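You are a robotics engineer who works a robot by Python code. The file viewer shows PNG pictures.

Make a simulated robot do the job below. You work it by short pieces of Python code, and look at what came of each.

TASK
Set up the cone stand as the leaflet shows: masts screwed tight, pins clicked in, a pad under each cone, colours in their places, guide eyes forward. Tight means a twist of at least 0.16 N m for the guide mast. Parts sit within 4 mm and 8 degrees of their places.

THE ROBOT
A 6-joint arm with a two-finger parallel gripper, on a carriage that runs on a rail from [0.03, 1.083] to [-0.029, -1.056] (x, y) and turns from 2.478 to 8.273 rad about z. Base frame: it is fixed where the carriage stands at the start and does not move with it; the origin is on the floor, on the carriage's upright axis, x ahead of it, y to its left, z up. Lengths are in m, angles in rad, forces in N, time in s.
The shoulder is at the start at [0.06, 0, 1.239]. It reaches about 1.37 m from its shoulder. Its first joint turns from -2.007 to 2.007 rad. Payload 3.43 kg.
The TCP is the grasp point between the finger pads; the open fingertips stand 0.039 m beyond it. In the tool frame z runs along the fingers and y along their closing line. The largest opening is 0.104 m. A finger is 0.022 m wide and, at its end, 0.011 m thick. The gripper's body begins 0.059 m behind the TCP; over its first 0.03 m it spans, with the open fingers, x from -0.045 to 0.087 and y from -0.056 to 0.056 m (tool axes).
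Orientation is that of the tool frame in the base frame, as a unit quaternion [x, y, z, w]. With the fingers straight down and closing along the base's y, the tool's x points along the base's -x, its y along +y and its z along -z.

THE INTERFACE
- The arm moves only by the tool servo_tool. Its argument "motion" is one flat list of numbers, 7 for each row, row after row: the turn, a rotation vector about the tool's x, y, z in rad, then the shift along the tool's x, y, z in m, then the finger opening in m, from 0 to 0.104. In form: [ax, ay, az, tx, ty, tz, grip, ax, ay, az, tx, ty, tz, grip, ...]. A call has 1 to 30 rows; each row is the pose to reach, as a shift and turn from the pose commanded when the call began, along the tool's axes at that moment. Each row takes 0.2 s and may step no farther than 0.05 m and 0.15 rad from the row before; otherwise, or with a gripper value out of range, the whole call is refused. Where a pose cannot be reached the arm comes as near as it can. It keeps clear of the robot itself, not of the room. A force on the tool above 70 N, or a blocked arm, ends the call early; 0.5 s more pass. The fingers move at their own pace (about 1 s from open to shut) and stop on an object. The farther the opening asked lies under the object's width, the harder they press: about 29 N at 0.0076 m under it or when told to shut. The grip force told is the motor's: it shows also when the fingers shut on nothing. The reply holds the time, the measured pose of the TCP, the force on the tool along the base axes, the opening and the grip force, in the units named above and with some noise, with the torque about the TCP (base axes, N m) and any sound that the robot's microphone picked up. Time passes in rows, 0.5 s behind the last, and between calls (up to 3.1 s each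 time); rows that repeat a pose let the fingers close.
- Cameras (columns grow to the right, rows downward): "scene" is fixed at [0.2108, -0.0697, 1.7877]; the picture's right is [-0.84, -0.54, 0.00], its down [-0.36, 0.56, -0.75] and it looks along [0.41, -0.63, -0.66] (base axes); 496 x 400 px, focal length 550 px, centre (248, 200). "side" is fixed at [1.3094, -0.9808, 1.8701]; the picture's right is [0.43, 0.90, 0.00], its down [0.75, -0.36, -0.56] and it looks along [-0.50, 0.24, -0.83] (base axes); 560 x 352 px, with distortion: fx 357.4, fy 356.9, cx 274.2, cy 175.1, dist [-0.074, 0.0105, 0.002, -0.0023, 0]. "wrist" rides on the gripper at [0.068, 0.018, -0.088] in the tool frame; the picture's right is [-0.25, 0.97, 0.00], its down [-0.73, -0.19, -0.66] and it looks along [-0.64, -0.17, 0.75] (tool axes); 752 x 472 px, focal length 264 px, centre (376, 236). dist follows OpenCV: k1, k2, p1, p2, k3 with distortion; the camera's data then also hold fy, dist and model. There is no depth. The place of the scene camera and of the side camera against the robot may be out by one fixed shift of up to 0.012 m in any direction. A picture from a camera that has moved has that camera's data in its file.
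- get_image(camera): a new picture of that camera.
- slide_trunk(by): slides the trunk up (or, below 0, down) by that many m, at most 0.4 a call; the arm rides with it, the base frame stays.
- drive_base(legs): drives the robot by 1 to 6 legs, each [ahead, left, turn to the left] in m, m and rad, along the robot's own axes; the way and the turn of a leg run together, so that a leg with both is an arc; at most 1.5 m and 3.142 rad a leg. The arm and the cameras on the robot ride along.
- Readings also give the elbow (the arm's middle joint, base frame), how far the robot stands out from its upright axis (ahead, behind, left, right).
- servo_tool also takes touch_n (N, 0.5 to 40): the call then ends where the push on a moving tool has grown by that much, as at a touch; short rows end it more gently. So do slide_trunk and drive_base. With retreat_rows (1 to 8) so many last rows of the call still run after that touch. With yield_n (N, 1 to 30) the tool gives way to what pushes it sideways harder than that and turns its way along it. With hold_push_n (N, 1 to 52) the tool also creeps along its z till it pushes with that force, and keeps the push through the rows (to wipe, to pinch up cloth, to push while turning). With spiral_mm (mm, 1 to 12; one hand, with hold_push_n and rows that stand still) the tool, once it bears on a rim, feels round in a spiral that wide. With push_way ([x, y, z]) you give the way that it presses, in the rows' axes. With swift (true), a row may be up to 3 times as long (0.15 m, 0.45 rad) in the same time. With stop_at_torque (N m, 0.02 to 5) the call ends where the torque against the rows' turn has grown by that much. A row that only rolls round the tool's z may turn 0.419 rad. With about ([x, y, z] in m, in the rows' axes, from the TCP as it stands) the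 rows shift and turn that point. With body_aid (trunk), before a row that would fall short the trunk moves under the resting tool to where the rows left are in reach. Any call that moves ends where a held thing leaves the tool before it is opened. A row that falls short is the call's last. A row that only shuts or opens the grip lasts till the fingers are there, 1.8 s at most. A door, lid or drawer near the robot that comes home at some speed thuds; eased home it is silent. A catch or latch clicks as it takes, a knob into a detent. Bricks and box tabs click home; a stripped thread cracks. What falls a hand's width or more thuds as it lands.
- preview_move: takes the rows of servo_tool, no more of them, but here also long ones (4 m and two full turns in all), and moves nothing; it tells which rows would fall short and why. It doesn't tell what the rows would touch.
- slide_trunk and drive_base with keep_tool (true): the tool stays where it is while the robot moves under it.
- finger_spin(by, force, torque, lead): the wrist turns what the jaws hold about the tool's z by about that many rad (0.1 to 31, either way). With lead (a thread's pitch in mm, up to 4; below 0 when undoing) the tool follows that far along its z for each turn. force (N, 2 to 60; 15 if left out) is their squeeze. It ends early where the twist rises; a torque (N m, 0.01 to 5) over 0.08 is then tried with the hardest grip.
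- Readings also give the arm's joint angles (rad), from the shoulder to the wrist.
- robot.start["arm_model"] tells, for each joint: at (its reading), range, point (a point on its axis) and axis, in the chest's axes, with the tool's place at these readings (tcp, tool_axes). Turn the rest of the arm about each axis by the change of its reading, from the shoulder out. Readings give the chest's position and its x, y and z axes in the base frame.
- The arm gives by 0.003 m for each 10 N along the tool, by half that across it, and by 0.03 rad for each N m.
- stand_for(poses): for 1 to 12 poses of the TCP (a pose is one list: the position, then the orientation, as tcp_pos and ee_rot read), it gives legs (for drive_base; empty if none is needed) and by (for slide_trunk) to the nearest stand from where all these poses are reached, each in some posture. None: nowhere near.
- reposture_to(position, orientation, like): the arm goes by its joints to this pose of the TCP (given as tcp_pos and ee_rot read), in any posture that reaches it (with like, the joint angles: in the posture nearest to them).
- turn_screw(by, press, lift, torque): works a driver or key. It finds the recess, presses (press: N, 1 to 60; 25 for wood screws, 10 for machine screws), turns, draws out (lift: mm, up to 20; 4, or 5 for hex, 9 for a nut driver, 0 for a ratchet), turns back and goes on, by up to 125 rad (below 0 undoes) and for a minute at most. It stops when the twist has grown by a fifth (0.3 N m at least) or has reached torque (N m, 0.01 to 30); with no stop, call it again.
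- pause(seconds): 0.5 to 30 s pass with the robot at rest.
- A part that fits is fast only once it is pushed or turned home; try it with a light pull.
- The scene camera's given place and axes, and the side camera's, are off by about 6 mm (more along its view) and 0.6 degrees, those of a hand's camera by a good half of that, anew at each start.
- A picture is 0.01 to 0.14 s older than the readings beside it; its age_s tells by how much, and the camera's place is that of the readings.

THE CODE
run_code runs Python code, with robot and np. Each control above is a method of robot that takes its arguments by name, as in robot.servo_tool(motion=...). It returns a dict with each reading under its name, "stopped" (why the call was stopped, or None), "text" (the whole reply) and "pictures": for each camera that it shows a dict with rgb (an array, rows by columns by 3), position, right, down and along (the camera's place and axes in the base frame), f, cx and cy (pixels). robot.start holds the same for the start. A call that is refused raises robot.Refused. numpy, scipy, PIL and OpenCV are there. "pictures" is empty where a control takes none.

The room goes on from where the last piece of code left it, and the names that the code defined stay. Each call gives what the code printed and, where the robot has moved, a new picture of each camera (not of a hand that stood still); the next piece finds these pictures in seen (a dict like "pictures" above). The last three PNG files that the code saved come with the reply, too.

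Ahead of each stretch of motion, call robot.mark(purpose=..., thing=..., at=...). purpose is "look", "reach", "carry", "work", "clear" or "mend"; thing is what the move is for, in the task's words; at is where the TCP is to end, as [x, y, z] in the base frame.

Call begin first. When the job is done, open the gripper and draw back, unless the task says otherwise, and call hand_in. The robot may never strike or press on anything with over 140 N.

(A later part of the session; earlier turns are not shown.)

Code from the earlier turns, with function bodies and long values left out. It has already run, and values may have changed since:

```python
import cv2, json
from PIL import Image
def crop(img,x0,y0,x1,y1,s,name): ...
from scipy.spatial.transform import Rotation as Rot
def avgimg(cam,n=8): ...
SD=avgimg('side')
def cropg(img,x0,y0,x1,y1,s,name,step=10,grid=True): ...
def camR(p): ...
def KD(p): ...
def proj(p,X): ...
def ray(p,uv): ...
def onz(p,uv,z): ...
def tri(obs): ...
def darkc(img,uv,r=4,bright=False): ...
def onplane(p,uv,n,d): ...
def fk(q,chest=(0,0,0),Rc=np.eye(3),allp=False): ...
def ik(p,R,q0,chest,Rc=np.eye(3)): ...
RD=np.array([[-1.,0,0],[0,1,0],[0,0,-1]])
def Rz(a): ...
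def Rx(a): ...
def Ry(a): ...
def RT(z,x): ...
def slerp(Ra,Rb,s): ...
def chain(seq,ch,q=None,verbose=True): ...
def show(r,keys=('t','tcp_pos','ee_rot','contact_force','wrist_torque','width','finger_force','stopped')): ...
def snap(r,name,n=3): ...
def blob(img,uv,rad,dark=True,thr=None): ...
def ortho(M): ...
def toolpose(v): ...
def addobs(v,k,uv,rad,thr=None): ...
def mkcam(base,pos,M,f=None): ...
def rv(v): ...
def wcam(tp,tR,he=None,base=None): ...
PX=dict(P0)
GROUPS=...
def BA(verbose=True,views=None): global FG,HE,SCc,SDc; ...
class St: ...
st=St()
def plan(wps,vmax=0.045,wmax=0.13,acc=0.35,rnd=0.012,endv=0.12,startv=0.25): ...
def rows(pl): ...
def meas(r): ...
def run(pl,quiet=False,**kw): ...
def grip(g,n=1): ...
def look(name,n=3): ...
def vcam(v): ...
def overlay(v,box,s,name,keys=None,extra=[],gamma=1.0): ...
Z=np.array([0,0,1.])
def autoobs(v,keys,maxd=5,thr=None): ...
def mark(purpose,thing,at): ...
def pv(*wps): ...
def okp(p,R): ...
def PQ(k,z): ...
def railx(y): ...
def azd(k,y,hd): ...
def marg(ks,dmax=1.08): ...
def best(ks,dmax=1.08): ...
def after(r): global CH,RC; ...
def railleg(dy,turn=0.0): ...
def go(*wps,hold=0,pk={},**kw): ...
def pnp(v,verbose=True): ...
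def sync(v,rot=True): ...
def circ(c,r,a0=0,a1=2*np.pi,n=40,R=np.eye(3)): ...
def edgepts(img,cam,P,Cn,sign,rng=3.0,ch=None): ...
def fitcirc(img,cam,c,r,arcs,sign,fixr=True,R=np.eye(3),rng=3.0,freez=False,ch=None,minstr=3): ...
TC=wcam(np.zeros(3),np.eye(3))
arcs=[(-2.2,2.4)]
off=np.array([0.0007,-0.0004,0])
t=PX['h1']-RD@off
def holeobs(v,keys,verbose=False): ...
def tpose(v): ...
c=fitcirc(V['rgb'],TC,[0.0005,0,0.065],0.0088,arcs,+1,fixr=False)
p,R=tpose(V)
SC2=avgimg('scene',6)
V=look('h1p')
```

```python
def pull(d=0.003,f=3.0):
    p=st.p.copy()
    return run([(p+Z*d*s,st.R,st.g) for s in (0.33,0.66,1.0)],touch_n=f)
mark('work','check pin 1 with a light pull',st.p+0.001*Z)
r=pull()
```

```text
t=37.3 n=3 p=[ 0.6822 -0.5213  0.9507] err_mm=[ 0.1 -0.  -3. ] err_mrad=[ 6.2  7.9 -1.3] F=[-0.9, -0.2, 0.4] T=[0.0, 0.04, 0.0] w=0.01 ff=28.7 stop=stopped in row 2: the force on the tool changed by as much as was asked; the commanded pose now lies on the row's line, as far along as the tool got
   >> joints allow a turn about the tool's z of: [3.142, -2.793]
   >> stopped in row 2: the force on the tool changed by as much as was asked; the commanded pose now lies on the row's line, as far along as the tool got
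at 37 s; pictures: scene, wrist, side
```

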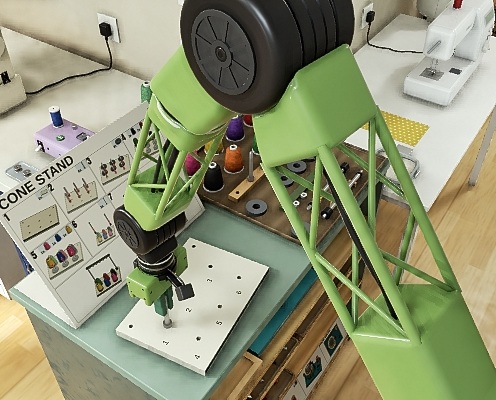

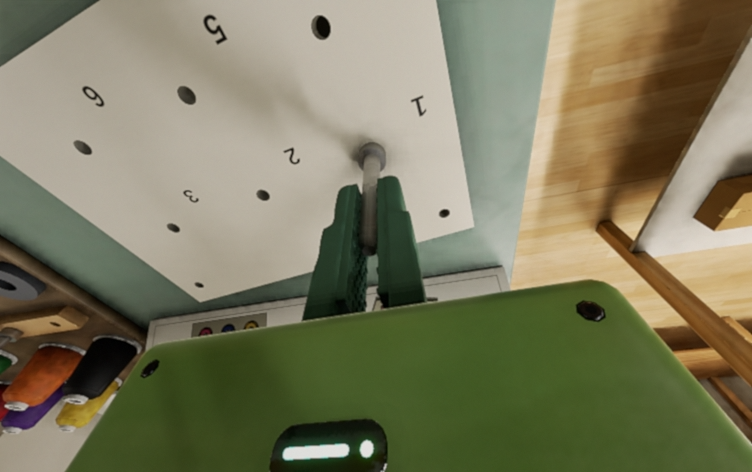

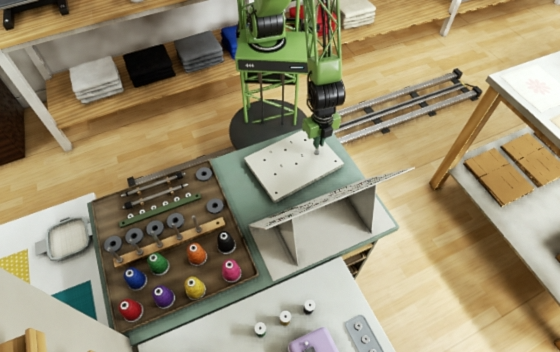

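```python
def go(*wps,hold=0,pk={},pre=[],post=[],**kw):
    p0,R0,g0=st.p,st.R,st.g
    if pre: st.p,st.R,st.g=pre[-1]
    pl=list(pre)+plan(wps,**pk); st.p,st.R,st.g=p0,R0,g0
    pl+=[pl[-1]]*hold+[(pl[-1][0],pl[-1][1],g) for g in post]
    t=robot.preview_move(motion=rows(pl[:30]))['text']
    if 'every row' not in t: raise RuntimeError(t)
    return run(pl,**kw)
def xy(X,z): return np.r_[X[:2],z]
def fetch_pin(i,hole):
    st.R=st.mR; st.p=st.mp
    g=xy(PX['pin%d'%i],0.950)
    mark('clear','pin in the base',xy(st.p,1.005))
    grip(0.026)
    mark('reach','next pin',g)
    go((xy(st.p,1.012),RD,0.026),(xy(g,1.012),RD,0.026),(g,RD,0.024),pk=dict(rnd=0.011),post=[0.0])
    if not 0.008<st.r['width']<0.012: raise RuntimeError('grip')
    h=xy(PX[hole],0.968)
    mark('carry','pin into hole '+hole[1],xy(h,0.951))
    go((xy(st.p,0.997),RD,0),(xy(h,0.997),RD,0),(h,RD,0),pk=dict(rnd=0.008))
FREE=['h2','h3','h4','h5','h6','mL','mR']
def aim_pin(hole):
    global V
    V=look(hole+'h'); holeobs(V,[k for k in FREE if k!=hole]); pnp(V)
    c=fitcirc(V['rgb'],TC,[0.0005,0,0.065],0.0088,arcs,+1,fixr=False); print('collar',c)
    p,R=tpose(V); s=p+R@np.r_[c[0][:2],0.083]; e=PX[hole]-s
    print('stud',s,'err mm',(e*1000).round(1),'tilt',Rot.from_matrix(R@RD.T).as_rotvec())
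    overlay(V,(300,110,450,270),6,'b.png',keys=[hole],extra=np.vstack([circ(p+R@c[0],c[1]),circ(PX[hole],0.0045,n=16)]))
    return e
fetch_pin(2,'h4'); e=aim_pin('h4')
```

```text
t=37.9 n=1 p=[ 0.6838 -0.5211  0.9511] err_mm=[1.5 0.2 0.4] err_mrad=[ 0.1 -0.7 -0.4] F=[-1.0, 0.6, 0.3] T=[-0.02, 0.01, -0.03] w=0.0255 ff=0.0 stop=None
   >> mean force: [-0.17, 0.23, -0.39]
   >> joints allow a turn about the tool's z of: [3.142, -2.793]
t=42.1 n=17 p=[ 0.7824 -0.9859  0.9529] err_mm=[-0.5  1.3  2.9] err_mrad=[-3.7 -0.7 -2.2] F=[0.0, 0.7, 0.2] T=[0.0, 0.01, 0.0] w=0.0101 ff=29.3 stop=None
   >> joints allow a turn about the tool's z of: [3.665, -2.269]
t=45.6 n=15 p=[ 0.6117 -0.5279  0.9704] err_mm=[0.2 0.5 2.4] err_mrad=[1.2 0.1 0.1] F=[0.1, 0.2, -0.5] T=[-0.01, -0.03, 0.02] w=0.0101 ff=29.0 stop=None
   >> joints allow a turn about the tool's z of: [3.142, -2.793]
   h2 [ 0.1 -0.1  0. ] 4.17 0.1 21 False
pnp ['h3', 'h5', 'h6', 'mL'] [ 0.  -0.1 -0.2 -0.3  0.1  0.2] rms px 0.06
collar (array([-0.    , -0.0002,  0.065 ]), np.float64(0.00870685064431301), 0.32071871755072856, 24)
stud [ 0.6117 -0.5281  0.8872] err mm [-0.2 -0.2 -7.9] tilt [0.0009 0.0002 0.0003]
at 46 s; pictures: scene, wrist, side, b.png
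```

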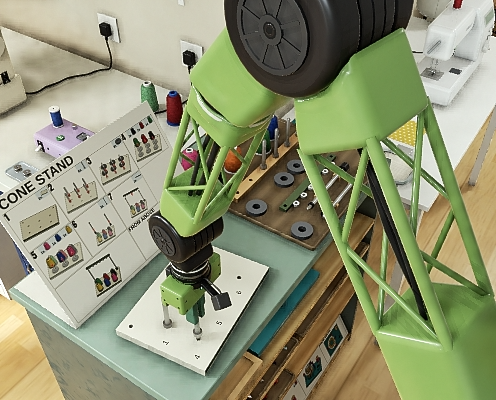

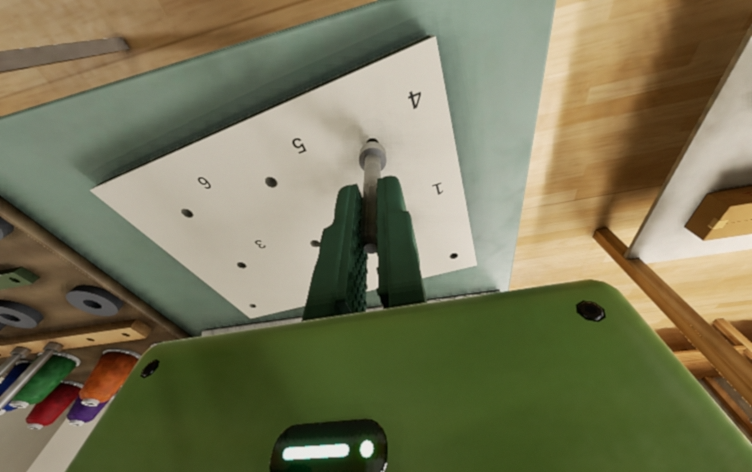

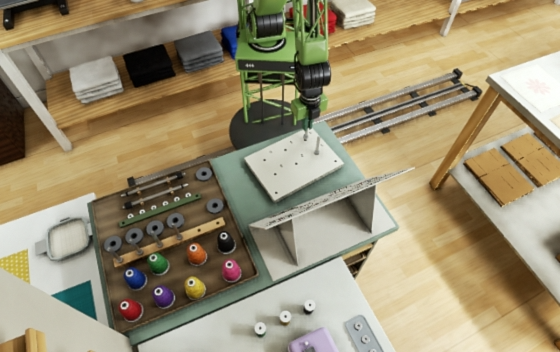

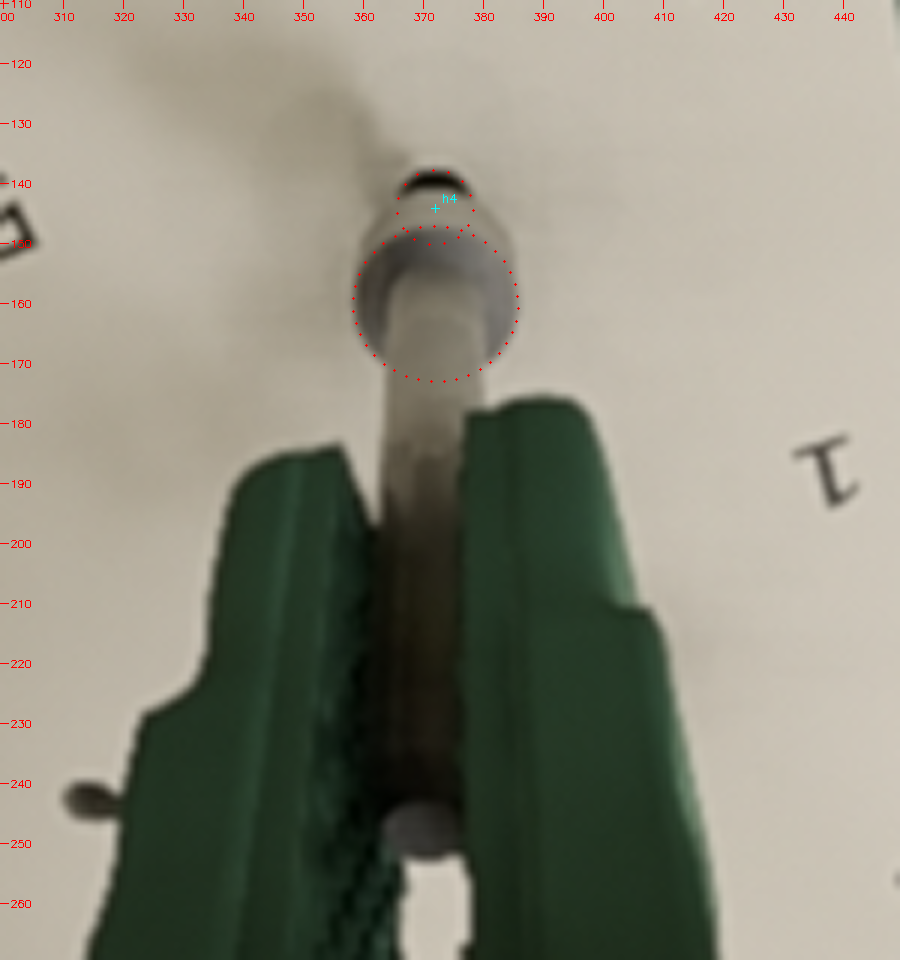

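```python
def aim_pin(hole,zg):
    global V
    dz=zg-0.9505
    V=look(hole+'h'); holeobs(V,[k for k in FREE if k!=hole]); pnp(V)
    c=fitcirc(V['rgb'],TC,[0.0005-0.45*dz,0,0.065+dz],0.0088,arcs,+1,fixr=False); print('collar',c)
    p,R=tpose(V); s=p+R@np.r_[c[0][:2],0.083+dz]; e=PX[hole]-s
    print('stud',s,'err mm',(e*1000).round(1),'tilt',Rot.from_matrix(R@RD.T).as_rotvec())
    overlay(V,(300,110,450,270),6,'b.png',keys=[hole],extra=np.vstack([circ(p+R@c[0],c[1]),circ(PX[hole],0.0045,n=16)]))
    return e
def press_pin(hole,e):
    mark('work','click pin into hole '+hole[1],xy(PX[hole],0.951))
    if np.linalg.norm(e[:2])>0.0007:
        t=st.p+e+0.0015*Z
        run([((st.p+t)/2+0.4*np.r_[e[:2],0],st.R,0.0),(t,st.R,0.0)])
    r=run([(st.p,st.R,0.0)]*3,hold_push_n=25,spiral_mm=3)
    if 'snap' not in r['text'] and 'click' not in r['text']: raise RuntimeError('no click')
    FREE.remove(hole)
    st.R=st.mR
    mark('work','check pin with a light pull',st.p+0.001*Z)
    r=pull()
    if not r['stopped']: raise RuntimeError('pull not stopped')
e=aim_pin('h4',0.9529); press_pin('h4',e)
```

```text
h2 [ 0.1 -0.1  0. ] 4.21 0.12 21 False
pnp ['h3', 'h5', 'h6', 'mL'] [ 0.  -0.1 -0.2 -0.3  0.1  0.2] rms px 0.07
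collar (array([-0.0011, -0.0005,  0.0674]), np.float64(0.008839752104344222), 0.3348530896183507, 24)
stud [ 0.6128 -0.5285  0.8848] err mm [-1.3  0.1 -5.5] tilt [0.0009 0.0002 0.0004]
t=46.3 n=2 p=[ 0.6097 -0.5286  0.966 ] err_mm=[-0.5 -0.3  2. ] err_mrad=[ 1.3 -0.1 -0.6] F=[0.6, -0.2, -0.1] T=[0.01, -0.03, 0.04] w=0.0101 ff=28.6 stop=None
   >> joints allow a turn about the tool's z of: [3.142, -2.793]
t=50.8 n=3 p=[ 0.6103 -0.5281  0.9532] err_mm=[  0.1   0.2 -10.7] err_mrad=[-3.3  4.  -1.7] F=[0.3, -0.3, 0.3] T=[-0.06, -0.01, 0.0] w=0.0101 ff=28.8 stop=stopped in row 3: it sank and bears again, or is held from two sides; the commanded pose is now the measured one
   >> mean force: [0.47, 0.12, 8.73]
   >> joints allow a turn about the tool's z of: [3.142, -2.793]
   >> the tool went since the first touch: [0.0007, 0.0003, -0.0065]
   >> heard: snap
   >> stopped in row 3: it sank and bears again, or is held from two sides; the commanded pose is now the measured one
t=51.9 n=3 p=[ 0.6112 -0.5289  0.9545] err_mm=[ 0.9 -0.8 -1.8] err_mrad=[8.5 7.3 1.3] F=[-1.7, 2.3, -1.1] T=[0.15, 0.19, -0.03] w=0.0101 ff=29.2 stop=stopped in row 3: the force on the tool changed by as much as was asked; the commanded pose now lies on the row's line, as far along as the tool got
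   >> joints allow a turn about the tool's z of: [3.142, -2.793]
   >> stopped in row 3: the force on the tool changed by as much as was asked; the commanded pose now lies on the row's line, as far along as the tool got
at 52 s; pictures: scene, wrist, side, b.png
```

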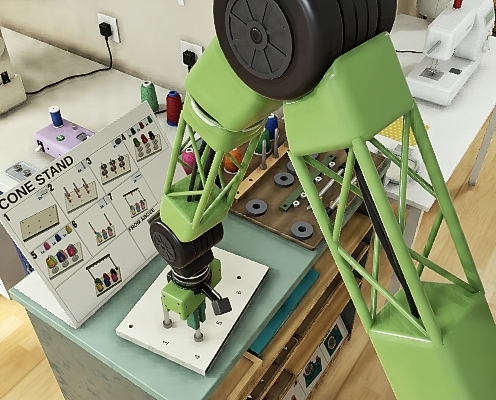

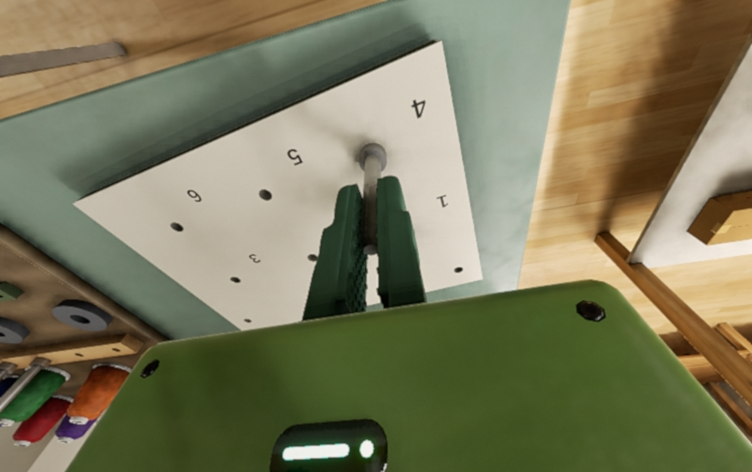

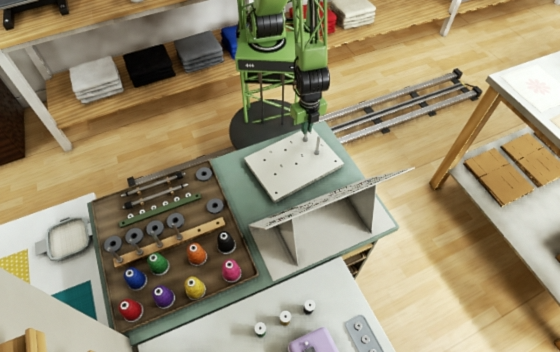

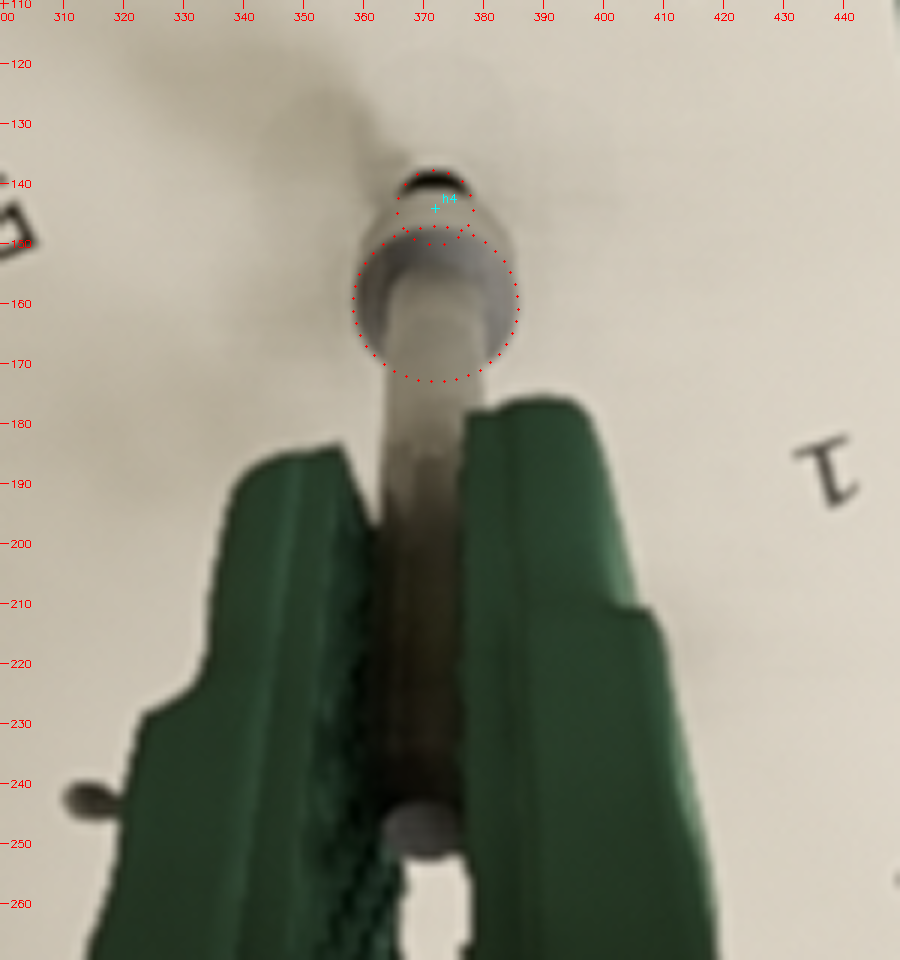

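```python
V=look('h4p'); holeobs(V,['h3','h5','h6','mL'],True); pnp(V); print(tpose(V)[0])
def fetch_pin(i,hole,dz=0):
    st.R=st.mR; st.p=st.mp
    g=xy(PX['pin%d'%i],0.950)
    mark('clear','pin in the base',xy(st.p,1.005))
    run([(st.p+dz*Z,st.R,0.026)]); st.p=st.mp; st.R=st.mR
    mark('reach','next pin',g)
    go((xy(st.p,1.012),RD,0.026),(xy(g,1.012),RD,0.026),(g,RD,0.024),pk=dict(rnd=0.011),post=[0.0])
    zg=st.mp[2]
    if not 0.008<st.r['width']<0.012: raise RuntimeError('grip')
    h=xy(PX[hole]+st.mp-g,0.968)
    mark('carry','pin into hole '+hole[1],xy(h,0.951))
    go((xy(st.p,0.997),RD,0),(xy(h,0.997),RD,0),(h,RD,0),pk=dict(rnd=0.008))
    return zg
zg=fetch_pin(3,'h2',-0.001); e=aim_pin('h2',zg)
```

```text
h3 [ 0.3 -1.1  0. ] 4.15 0.19 24 True
   h5 [ 0.1 -0.8  0. ] 4.5 0.1 24 True
   h6 [ 0.1 -1.2  0. ] 4.45 0.1 24 True
   mL [ 0.5 -0.1  0. ] 3.58 0.11 24 True
pnp ['h3', 'h5', 'h6', 'mL'] [ 0.3  0.3 -0.7  0.3 -0.   0. ] rms px 0.05
[ 0.6115 -0.5286  0.9538]
t=52.4 n=1 p=[ 0.6127 -0.5289  0.9535] err_mm=[ 1.5  0.  -0. ] err_mrad=[-5.3 -2.8 -1.4] F=[0.3, 0.3, 0.3] T=[0.01, 0.01, 0.01] w=0.0253 ff=0.2 stop=None
   >> joints allow a turn about the tool's z of: [3.142, -2.793]
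t=56.7 n=18 p=[ 0.7785 -1.0447  0.9498] err_mm=[-2.5  2.6 -0.2] err_mrad=[-7.3 -4.4  1. ] F=[-0.3, -2.2, -0.4] T=[-0.14, 0.01, 0.02] w=0.0098 ff=29.0 stop=None
   >> joints allow a turn about the tool's z of: [3.665, -2.269]
t=59.9 n=14 p=[ 0.6844 -0.6018  0.9683] err_mm=[-3.   1.2  0.3] err_mrad=[-4.8 -3.6  0.3] F=[-0.9, 0.6, 2.5] T=[-0.02, 0.05, -0.04] w=0.0095 ff=28.3 stop=None
   >> joints allow a turn about the tool's z of: [3.316, -2.618]
   mL [-1.1  0.4  0. ] 4.74 0.58 9 False
pnp ['h3', 'h5', 'h6', 'mR'] [ 0.1 -0.   0.4 -0.2 -0.  -0.1] rms px 0.05
collar (array([-0.0006,  0.0002,  0.0643]), np.float64(0.008511703232797218), 0.23600621740577687, 24)
stud [ 0.6854 -0.602   0.8864] err mm [ 4.5 -3.6 -7.1] tilt [-0.005  -0.0036  0.0002]
at 60 s; pictures: scene, wrist, side, b.png
```

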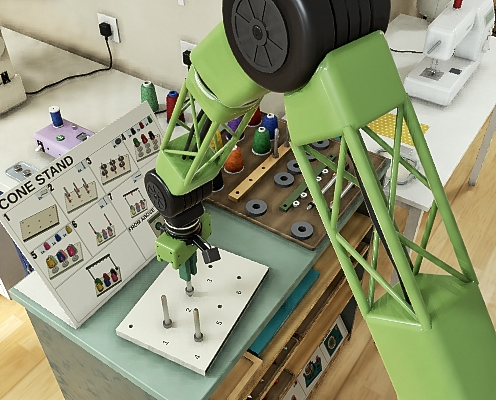

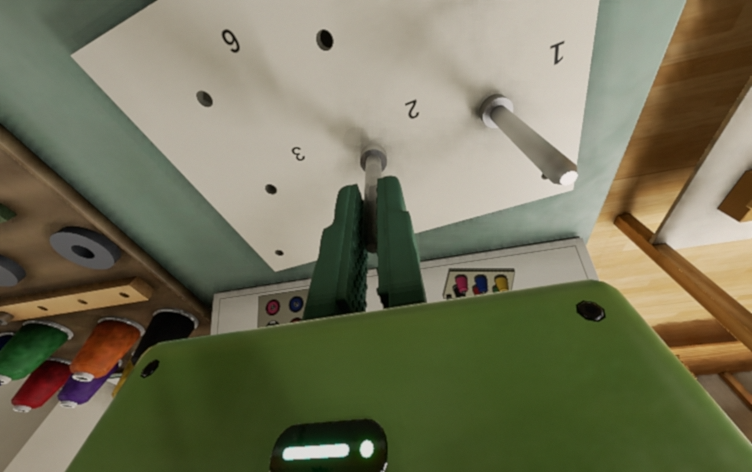

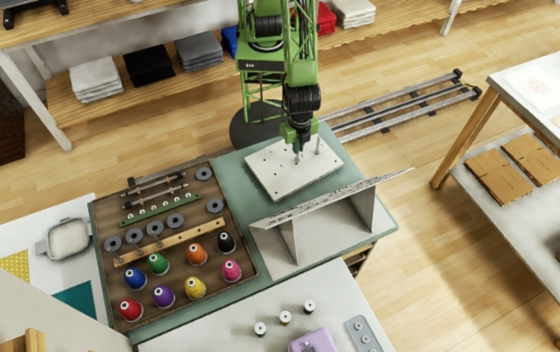

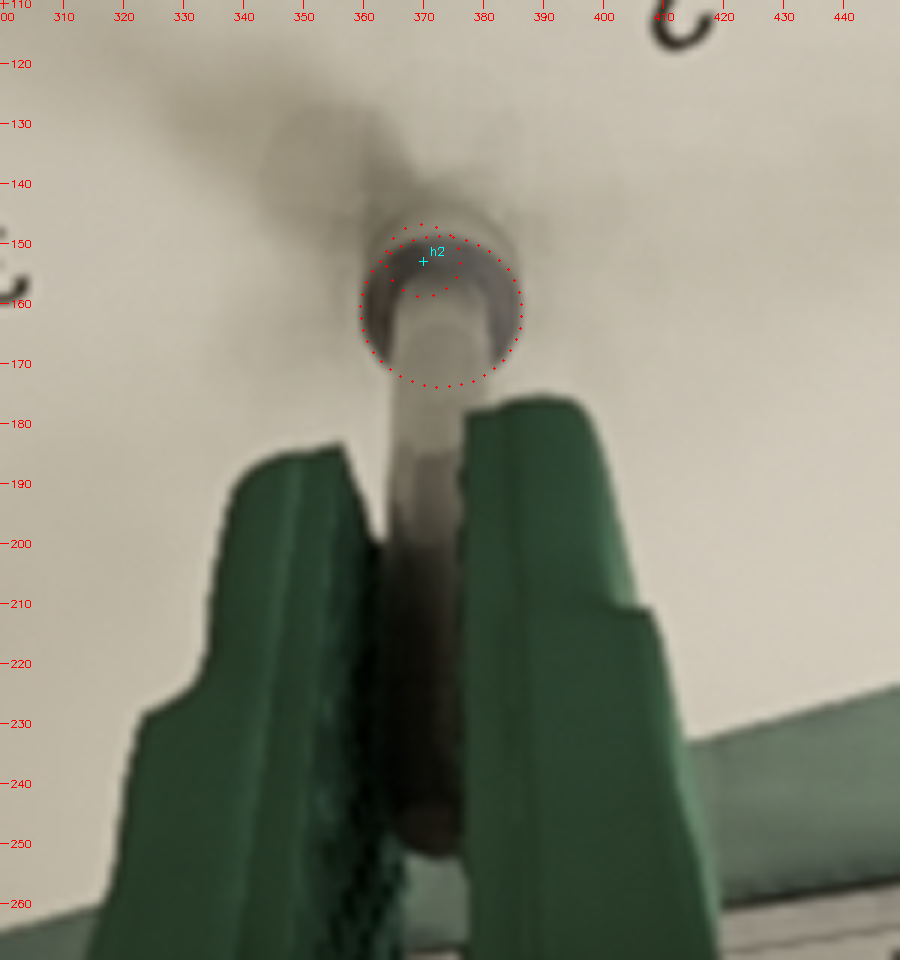

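```python
for z in (0.066,0.069,0.071): print(fitcirc(V['rgb'],TC,[0.0005-0.45*(z-0.065),0,z],0.0088,arcs,+1,fixr=False))
e=aim_pin('h2',0.9505+0.0055)
mark('work','click pin into hole 2',xy(PX['h2'],0.955))
p=st.p.copy(); d=np.r_[e[:2],0]
run([(p+0.002*Z+0.3*d,st.R,0),(p+0.003*Z+d,RD,0)])
e=aim_pin('h2',0.9505+0.0055)
```

```text
(array([-0.0015, -0.    ,  0.066 ]), np.float64(0.00861800208076802), 0.23361122091632017, 24)
(array([-0.0028, -0.0004,  0.069 ]), np.float64(0.008769881953070748), 0.241486635961213, 24)
(array([-0.0038, -0.0007,  0.071 ]), np.float64(0.008874302268618269), 0.24684953804183518, 24)
   mL [-1.1  0.4  0. ] 4.74 0.58 9 False
pnp ['h3', 'h5', 'h6', 'mR'] [ 0.1 -0.   0.4 -0.2 -0.  -0.1] rms px 0.05
collar (array([-0.0035, -0.0006,  0.0705]), np.float64(0.008850714995911358), 0.23675207076556828, 24)
stud [ 0.6883 -0.6028  0.8802] err mm [ 1.6 -2.7 -0.9] tilt [-0.005  -0.0036  0.0002]
t=60.6 n=2 p=[ 0.6868 -0.606   0.9715] err_mm=[-2.2 -0.3  0.5] err_mrad=[-4.7 -5.4  0. ] F=[-0.2, -0.3, -0.3] T=[0.04, -0.03, -0.02] w=0.0095 ff=28.7 stop=None
   >> joints allow a turn about the tool's z of: [3.316, -2.618]
   mL [ 1.5 -1.7  0. ] 2.95 0.71 24 False
pnp ['h3', 'h5', 'h6', 'mR'] [-0.2  1.2 -0.5  0.4  0.2  0.2] rms px 0.05
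collar (array([-0.0035, -0.0006,  0.0705]), np.float64(0.008854645865962976), 0.24009422702826042, 24)
stud [ 0.6906 -0.6058  0.8825] err mm [-0.7  0.2 -3.2] tilt [-0.0044 -0.0052  0.0002]
at 61 s; pictures: scene, wrist, side, b.png
```

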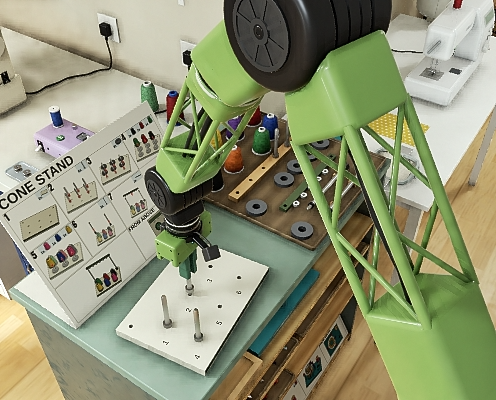

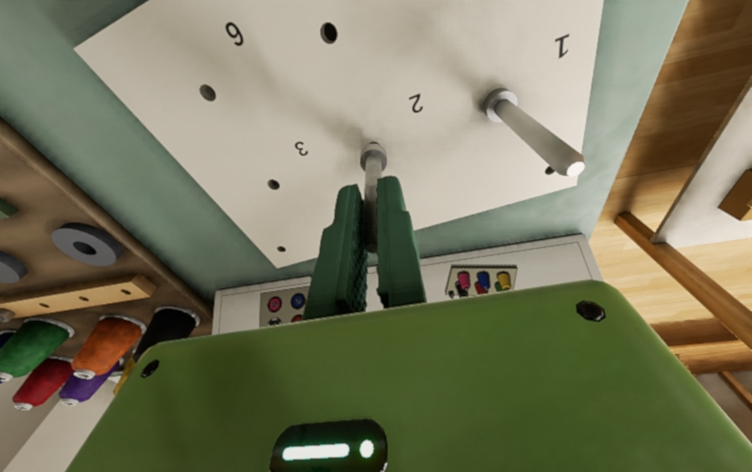

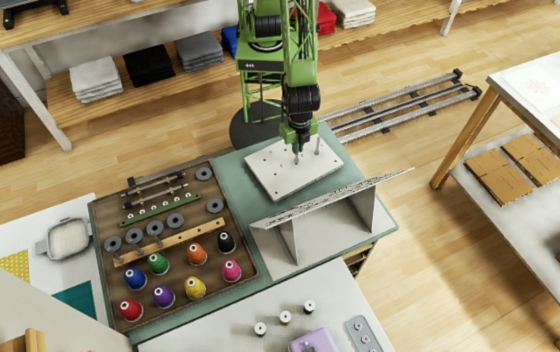

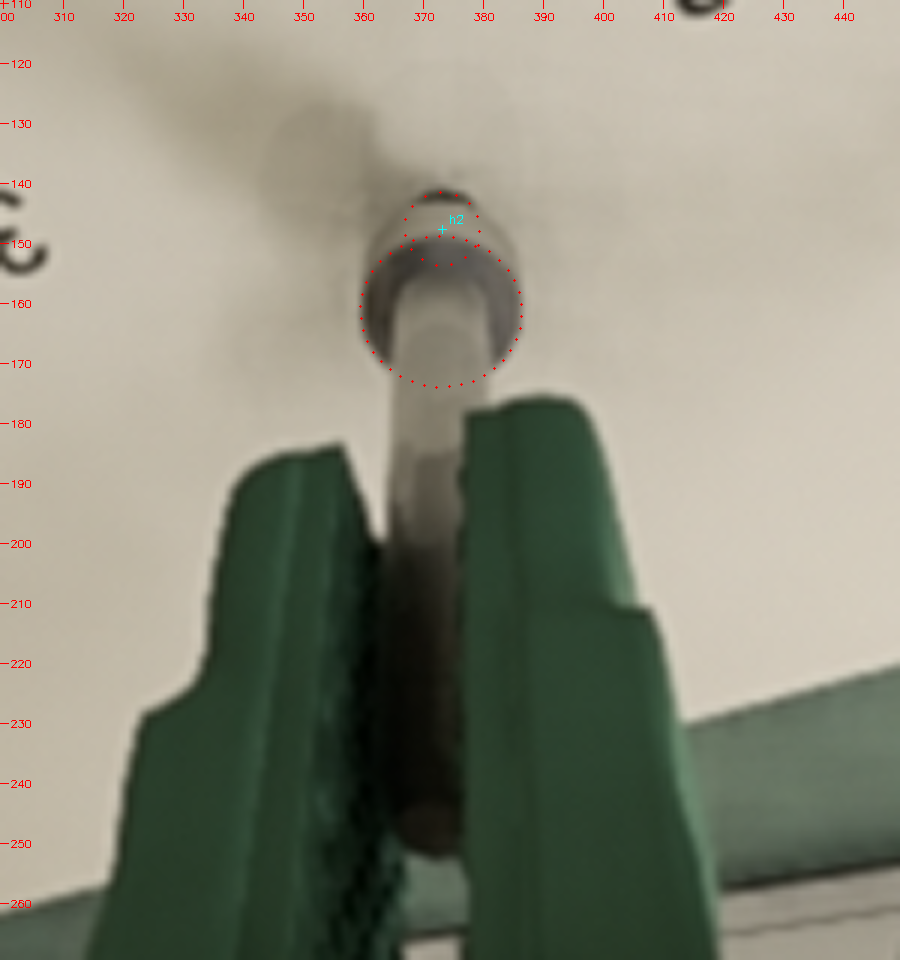

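```python
def pull(d=0.003,f=2.0):
    p=st.p.copy()
    return run([(p+Z*d*s,st.R,st.g) for s in (0.25,0.5,0.75,1.0)],touch_n=f)
press_pin('h2',e*0)
SD2=avgimg('side',6)
A=np.hstack([SD['rgb'][150:335,85:265],SD2['rgb'][150:335,85:265]])
Image.fromarray(cv2.resize(A,None,fx=4.4,fy=4.4,interpolation=cv2.INTER_CUBIC)).save('a.png')
```

```text
t=65.3 n=3 p=[ 0.6875 -0.6054  0.9556] err_mm=[ -1.5   0.4 -15.4] err_mrad=[ 0.6 -5.3  0.8] F=[-0.4, -0.4, -0.4] T=[0.0, -0.03, -0.02] w=0.0095 ff=29.1 stop=stopped in row 3: it sank and bears again, or is held from two sides; the commanded pose is now the measured one
   >> mean force: [-0.03, 0.32, 8.35]
   >> joints allow a turn about the tool's z of: [3.316, -2.618]
   >> the tool went since the first touch: [0.0004, -0.0004, -0.0074]
   >> heard: snap
   >> stopped in row 3: it sank and bears again, or is held from two sides; the commanded pose is now the measured one
t=66.3 n=4 p=[ 0.6875 -0.6053  0.9556] err_mm=[ 0.   0.1 -3. ] err_mrad=[-0.9  0.2 -0.1] F=[-1.2, -0.9, -0.8] T=[-0.03, 0.01, 0.05] w=0.0095 ff=29.1 stop=stopped in row 2: the force on the tool changed by as much as was asked; the commanded pose now lies on the row's line, as far along as the tool got
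   >> joints allow a turn about the tool's z of: [3.316, -2.618]
   >> stopped in row 2: the force on the tool changed by as much as was asked; the commanded pose now lies on the row's line, as far along as the tool got
at 66 s; pictures: scene, wrist, side, a.png
```

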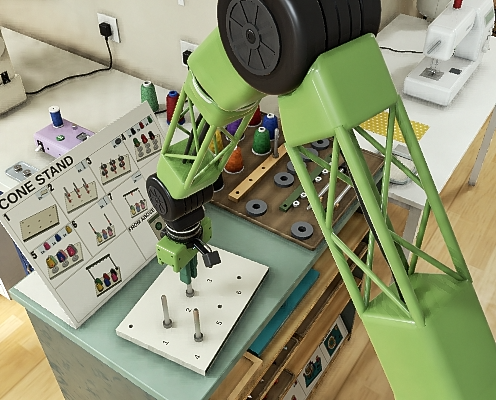

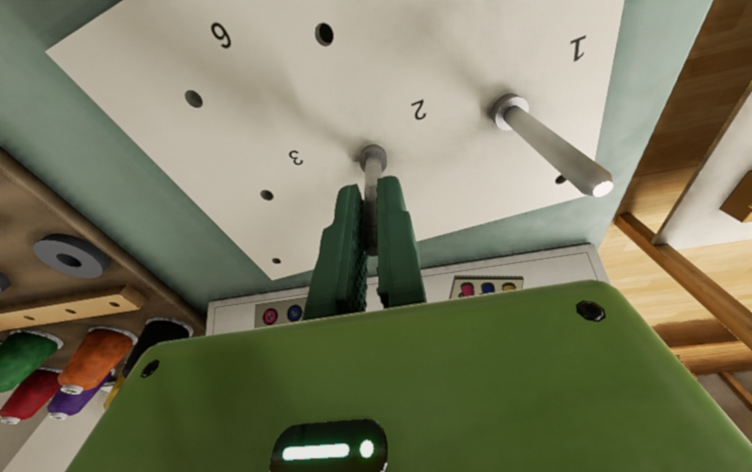

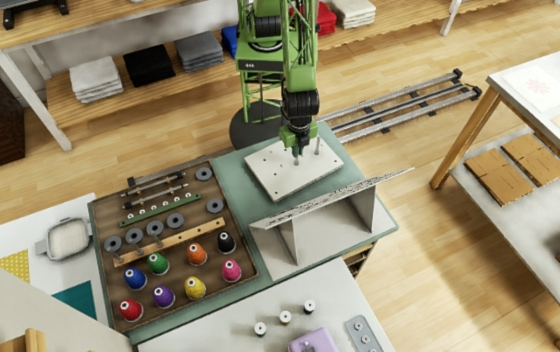

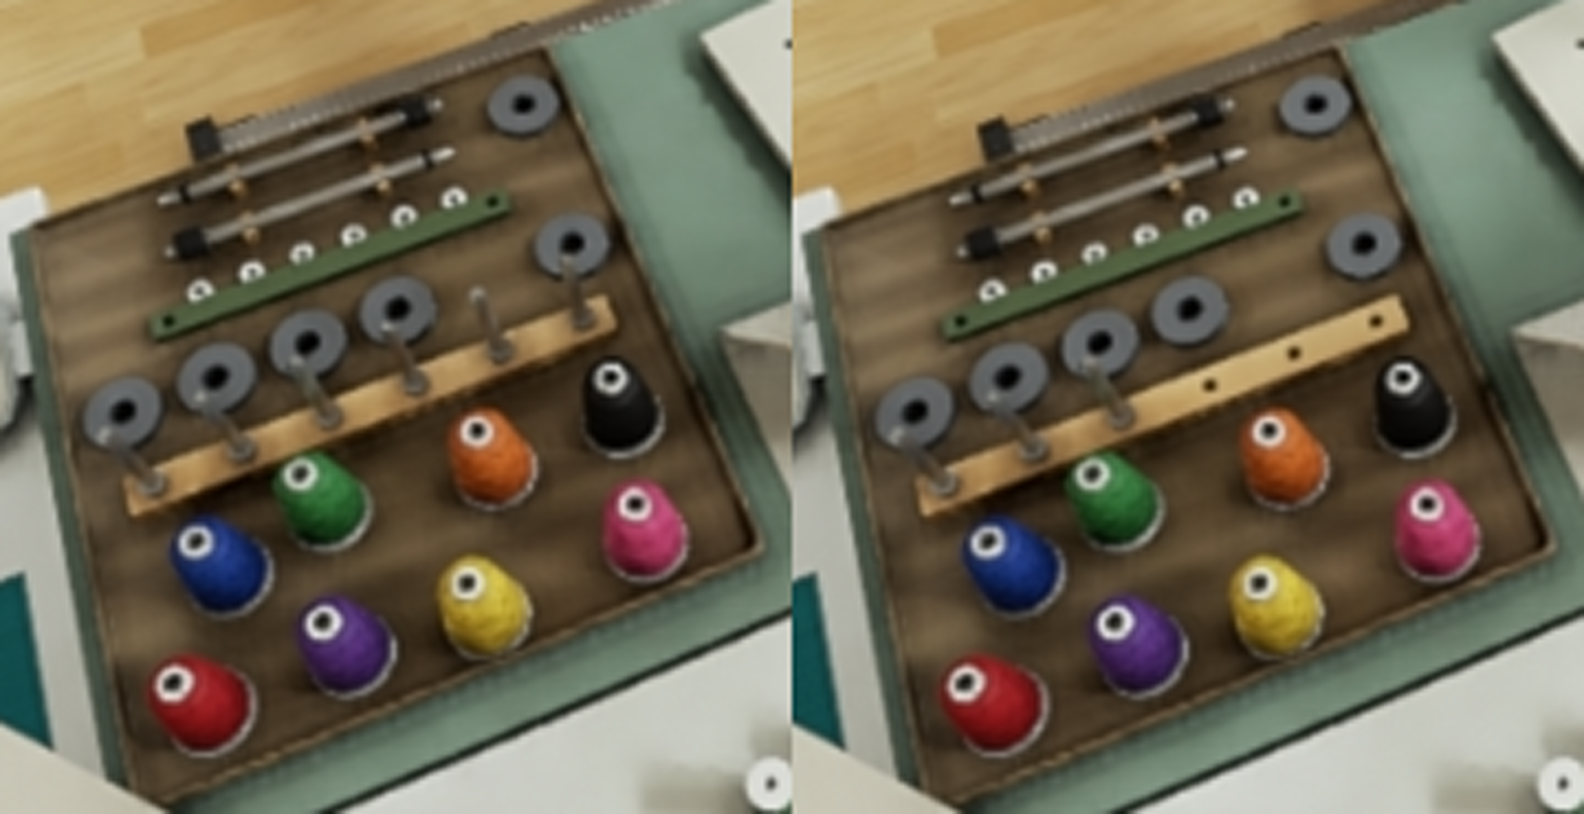

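```python
def padobs(v,keys,verbose=False):
    cam=vcam(v)
    for k in keys:
        U=proj(cam,circ(PX[k],0.0105))
        if U[:,0].min()<3 or U[:,0].max()>748 or U[:,1].min()<3 or U[:,1].max()>290 or (PX[k]-cam['position'])@cam['along']<0.03: continue
        c,r,e,n=fitcirc(v['rgb'],cam,PX[k],0.0095,[(0,6.03)],+1,fixr=False,rng=5,minstr=5)
        ok=n>=22 and e<0.45 and abs(r-0.0095)<0.0007
        if verbose or not ok: print('  ',k,((c-PX[k])*1000).round(1),round(r*1000,2),round(e,2),n,ok)
        if ok: v['obs'][k]=proj(cam,c)[0]
PADS=['pad%d'%i for i in range(6)]
def fetch_pin(i,hole):
    global V
    g=xy(PX['pin%d'%i],0.950)
    mark('clear','pin in the base',xy(st.p,1.005))
    grip(0.026)
    mark('reach','next pin',g)
    go((xy(st.p,1.014),RD,0.026),(xy(g,1.014),RD,0.026),(xy(g,0.992),RD,0.026),pk=dict(rnd=0.009))
    V=look('pin%dh'%i); padobs(V,PADS,True); pnp(V); sync(V)
    go((xy(g,0.975),RD,0.024),(g,RD,0.022),pk=dict(rnd=0.004,vmax=0.02))
    grip(0.0); zg=st.mp[2]
    if not 0.008<st.r['width']<0.012: raise RuntimeError('grip')
    h=xy(PX[hole],0.971); p=st.p.copy()
    mark('carry','pin into hole '+hole[1],xy(h,0.951))
    go((xy(st.p,0.999),RD,0),(xy(h,0.999),RD,0),(h,RD,0),pre=[(p+0.004*Z,RD,0),(p+0.011*Z,RD,0),(p+0.02*Z,RD,0)],pk=dict(rnd=0.008))
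    return zg
def aim_pin(hole,zg):
    global V
    dz=zg-0.9505
    V=look(hole+'h'); holeobs(V,[k for k in FREE if k!=hole]); pnp(V)
    c=fitcirc(V['rgb'],TC,[0.0005-0.45*dz,0,0.065+dz],0.0088,arcs,+1,fixr=False); print('collar',c,'slip from size mm',round((0.00885/c[1]-1)*165,1))
    p,R=tpose(V); s=p+R@np.r_[c[0][:2],0.083+dz]; e=PX[hole]-s
    print('stud',s,'err mm',(e*1000).round(1),'tilt',Rot.from_matrix(R@RD.T).as_rotvec())
    overlay(V,(300,110,450,270),6,'b.png',keys=[hole],extra=np.vstack([circ(p+R@c[0],c[1]),circ(PX[hole],0.0045,n=16)]))
    return e
zg=fetch_pin(4,'h5'); e=aim_pin('h5',zg)
```

```text
t=66.8 n=1 p=[ 0.6878 -0.6041  0.9554] err_mm=[ 0.3  1.2 -0.1] err_mrad=[-0.5  0.   0.4] F=[-0.1, -0.1, 0.2] T=[-0.02, 0.0, -0.03] w=0.0258 ff=0.1 stop=None
   >> mean force: [-0.14, -0.12, -0.02]
   >> joints allow a turn about the tool's z of: [3.316, -2.618]
t=70.5 n=16 p=[ 0.7806 -1.1076  0.9926] err_mm=[ 1.6 -0.4  0.6] err_mrad=[-0.5  2.9 -0.1] F=[1.5, 0.5, 0.6] T=[-0.03, 0.01, 0.02] w=0.0258 ff=0.1 stop=None
   >> joints allow a turn about the tool's z of: [3.665, -2.269]
   pad3 [ 0.8 -1.1  0. ] 9.44 0.32 24 True
   pad4 [ 0.5 -1.2  0. ] 9.47 0.11 24 True
   pad5 [ 0.5 -1.5  0. ] 9.45 0.11 24 True
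pnp ['pad3', 'pad4', 'pad5'] [-0.6  1.  -0.6  0.5  0.1  0.5] rms px 0.21
t=71.7 n=5 p=[ 0.7777 -1.1087  0.9494] err_mm=[-1.3 -1.5 -0.6] err_mrad=[ 5.7 -4.7  0.2] F=[-0.6, 0.4, 0.0] T=[-0.02, -0.02, 0.01] w=0.0227 ff=0.0 stop=None
   >> joints allow a turn about the tool's z of: [3.665, -2.094]
t=72.5 n=1 p=[ 0.7778 -1.1083  0.9495] err_mm=[-1.2 -1.1 -0.5] err_mrad=[ 7.2 -4.9  0.3] F=[0.1, -0.1, 0.0] T=[0.06, 0.0, -0.04] w=0.0101 ff=28.6 stop=None
   >> mean force: [-0.07, 0.49, -0.13]
   >> joints allow a turn about the tool's z of: [3.665, -2.094]
t=76.6 n=18 p=[ 0.6205 -0.6129  0.9707] err_mm=[ 0.2 -0.1 -0.3] err_mrad=[ 7.2 -3.9  0.2] F=[-0.5, 0.1, -0.4] T=[-0.01, 0.03, 0.02] w=0.0101 ff=28.9 stop=None
   >> joints allow a turn about the tool's z of: [3.316, -2.618]
   h3 [-0.4  0.9  0. ] 4.11 0.14 21 False
   mL [-0.4  2.4  0. ] 2.51 0.6 24 False
pnp ['h6'] [ 0.  -0.6  0.3 -0.2 -0.  -0. ] rms px 0.07
collar (array([0.0007, 0.0002, 0.064 ]), np.float64(0.009300014659319284), 0.8360973535214001, 20) slip from size mm -8.0
stud [ 0.6201 -0.6128  0.889 ] err mm [ 0.2 -0.  -9.7] tilt [ 0.0069 -0.0039  0.0002]
at 77 s; pictures: scene, wrist, side, b.png
```

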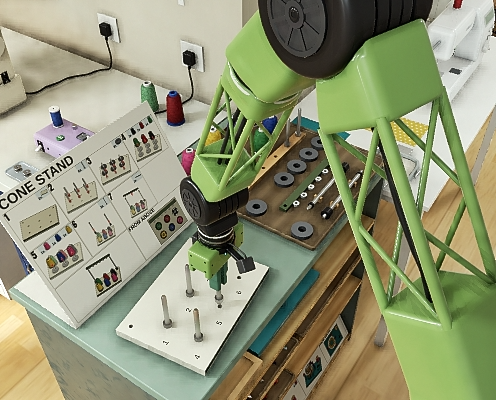

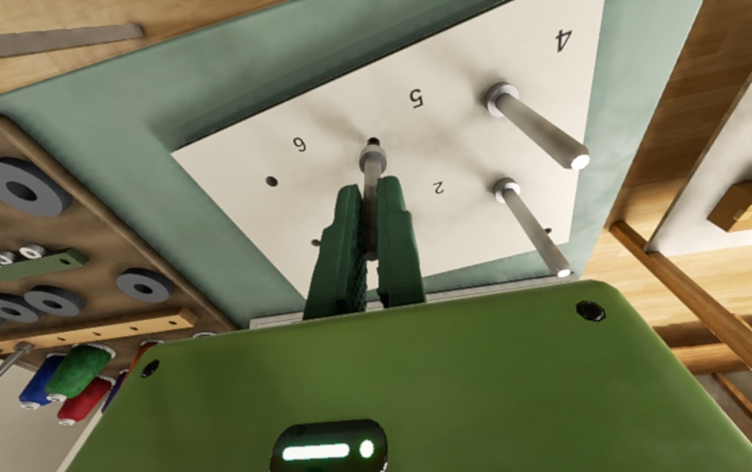

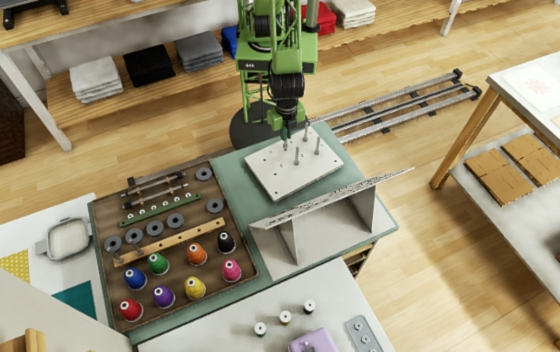

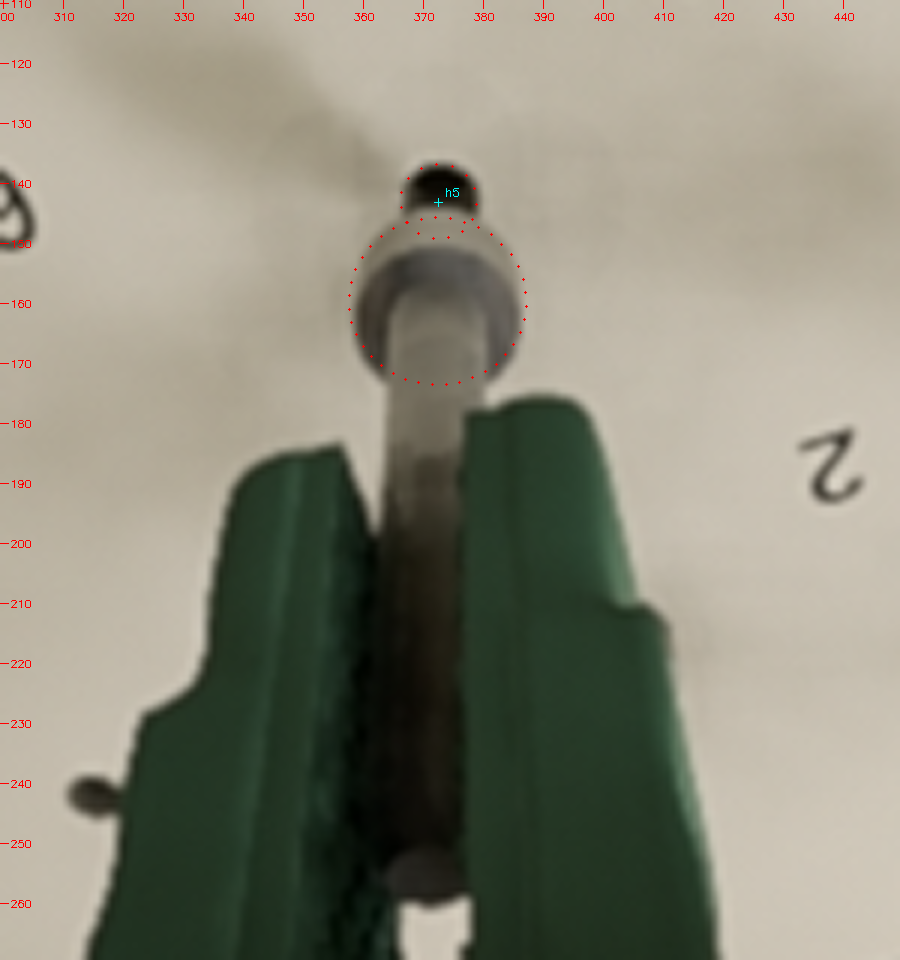

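```python
def aim_pin(hole,zg):
    global V
    dz=zg-0.9505
    V=look(hole+'h'); holeobs(V,[k for k in FREE if k!=hole]); pnp(V)
    cs=[fitcirc(V['rgb'],TC,[x-0.45*dz,0,0.065+dz],0.0088,arcs,+1,fixr=False) for x in(-0.004,-0.002,0,0.002)]
    c=min(cs,key=lambda c:c[2]+0.05*(24-c[3])+300*abs(c[1]-0.00885)); print('collar',c,'slip from size mm',round((0.00885/c[1]-1)*165,1))
    p,R=tpose(V); s=p+R@np.r_[c[0][:2],0.083+dz]; e=PX[hole]-s
    print('stud',s,'err mm',(e*1000).round(1),'tilt',Rot.from_matrix(R@RD.T).as_rotvec())
    overlay(V,(300,110,450,270),6,'b.png',keys=[hole],extra=np.vstack([circ(p+R@c[0],c[1]),circ(PX[hole],0.0045,n=16)]))
    assert c[2]<0.45 and abs(c[1]-0.00885)<0.0002
    return e
e=aim_pin('h5',zg); press_pin('h5',e)
```

```text
h3 [-0.3  0.8  0. ] 4.09 0.14 21 False
   mL [-0.4  2.4  0. ] 2.51 0.6 24 False
pnp ['h6'] [-0.  -0.6  0.3 -0.2 -0.  -0. ] rms px 0.07
collar (array([-0.0017, -0.0005,  0.064 ]), np.float64(0.008817723039635059), 0.16310383444559115, 24) slip from size mm 0.6
stud [ 0.6225 -0.6135  0.889 ] err mm [-2.2  0.6 -9.7] tilt [ 0.0069 -0.0039  0.0002]
t=77.2 n=2 p=[ 0.6178 -0.6124  0.9622] err_mm=[-0.3 -0.2 -0.6] err_mrad=[ 6.9 -8.   1. ] F=[1.8, 0.9, 0.6] T=[0.04, -0.1, 0.0] w=0.0101 ff=28.9 stop=None
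   >> joints allow a turn about the tool's z of: [3.316, -2.618]
t=82.0 n=3 p=[ 0.6182 -0.6125  0.9508] err_mm=[  0.   -0.3 -12. ] err_mrad=[0.1 3.5 2.9] F=[0.4, 0.6, -1.0] T=[0.01, 0.01, -0.03] w=0.0101 ff=28.1 stop=stopped in row 3: it sank and bears again, or is held from two sides; the commanded pose is now the measured one
   >> mean force: [1.65, 0.77, 8.41]
   >> joints allow a turn about the tool's z of: [3.316, -2.618]
   >> the tool went since the first touch: [0.0007, 0.0004, -0.0061]
   >> heard: snap
   >> stopped in row 3: it sank and bears again, or is held from two sides; the commanded pose is now the measured one
t=83.2 n=4 p=[ 0.6182 -0.6125  0.9509] err_mm=[ 0. -0. -3.] err_mrad=[-0.   0.5 -0.1] F=[0.3, -0.1, -1.3] T=[-0.03, 0.02, -0.01] w=0.0101 ff=29.1 stop=stopped in row 3: the force on the tool changed by as much as was asked; the commanded pose now lies on the row's line, as far along as the tool got
   >> joints allow a turn about the tool's z of: [3.316, -2.618]
   >> stopped in row 3: the force on the tool changed by as much as was asked; the commanded pose now lies on the row's line, as far along as the tool got
at 83 s; pictures: scene, wrist, side, b.png
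```

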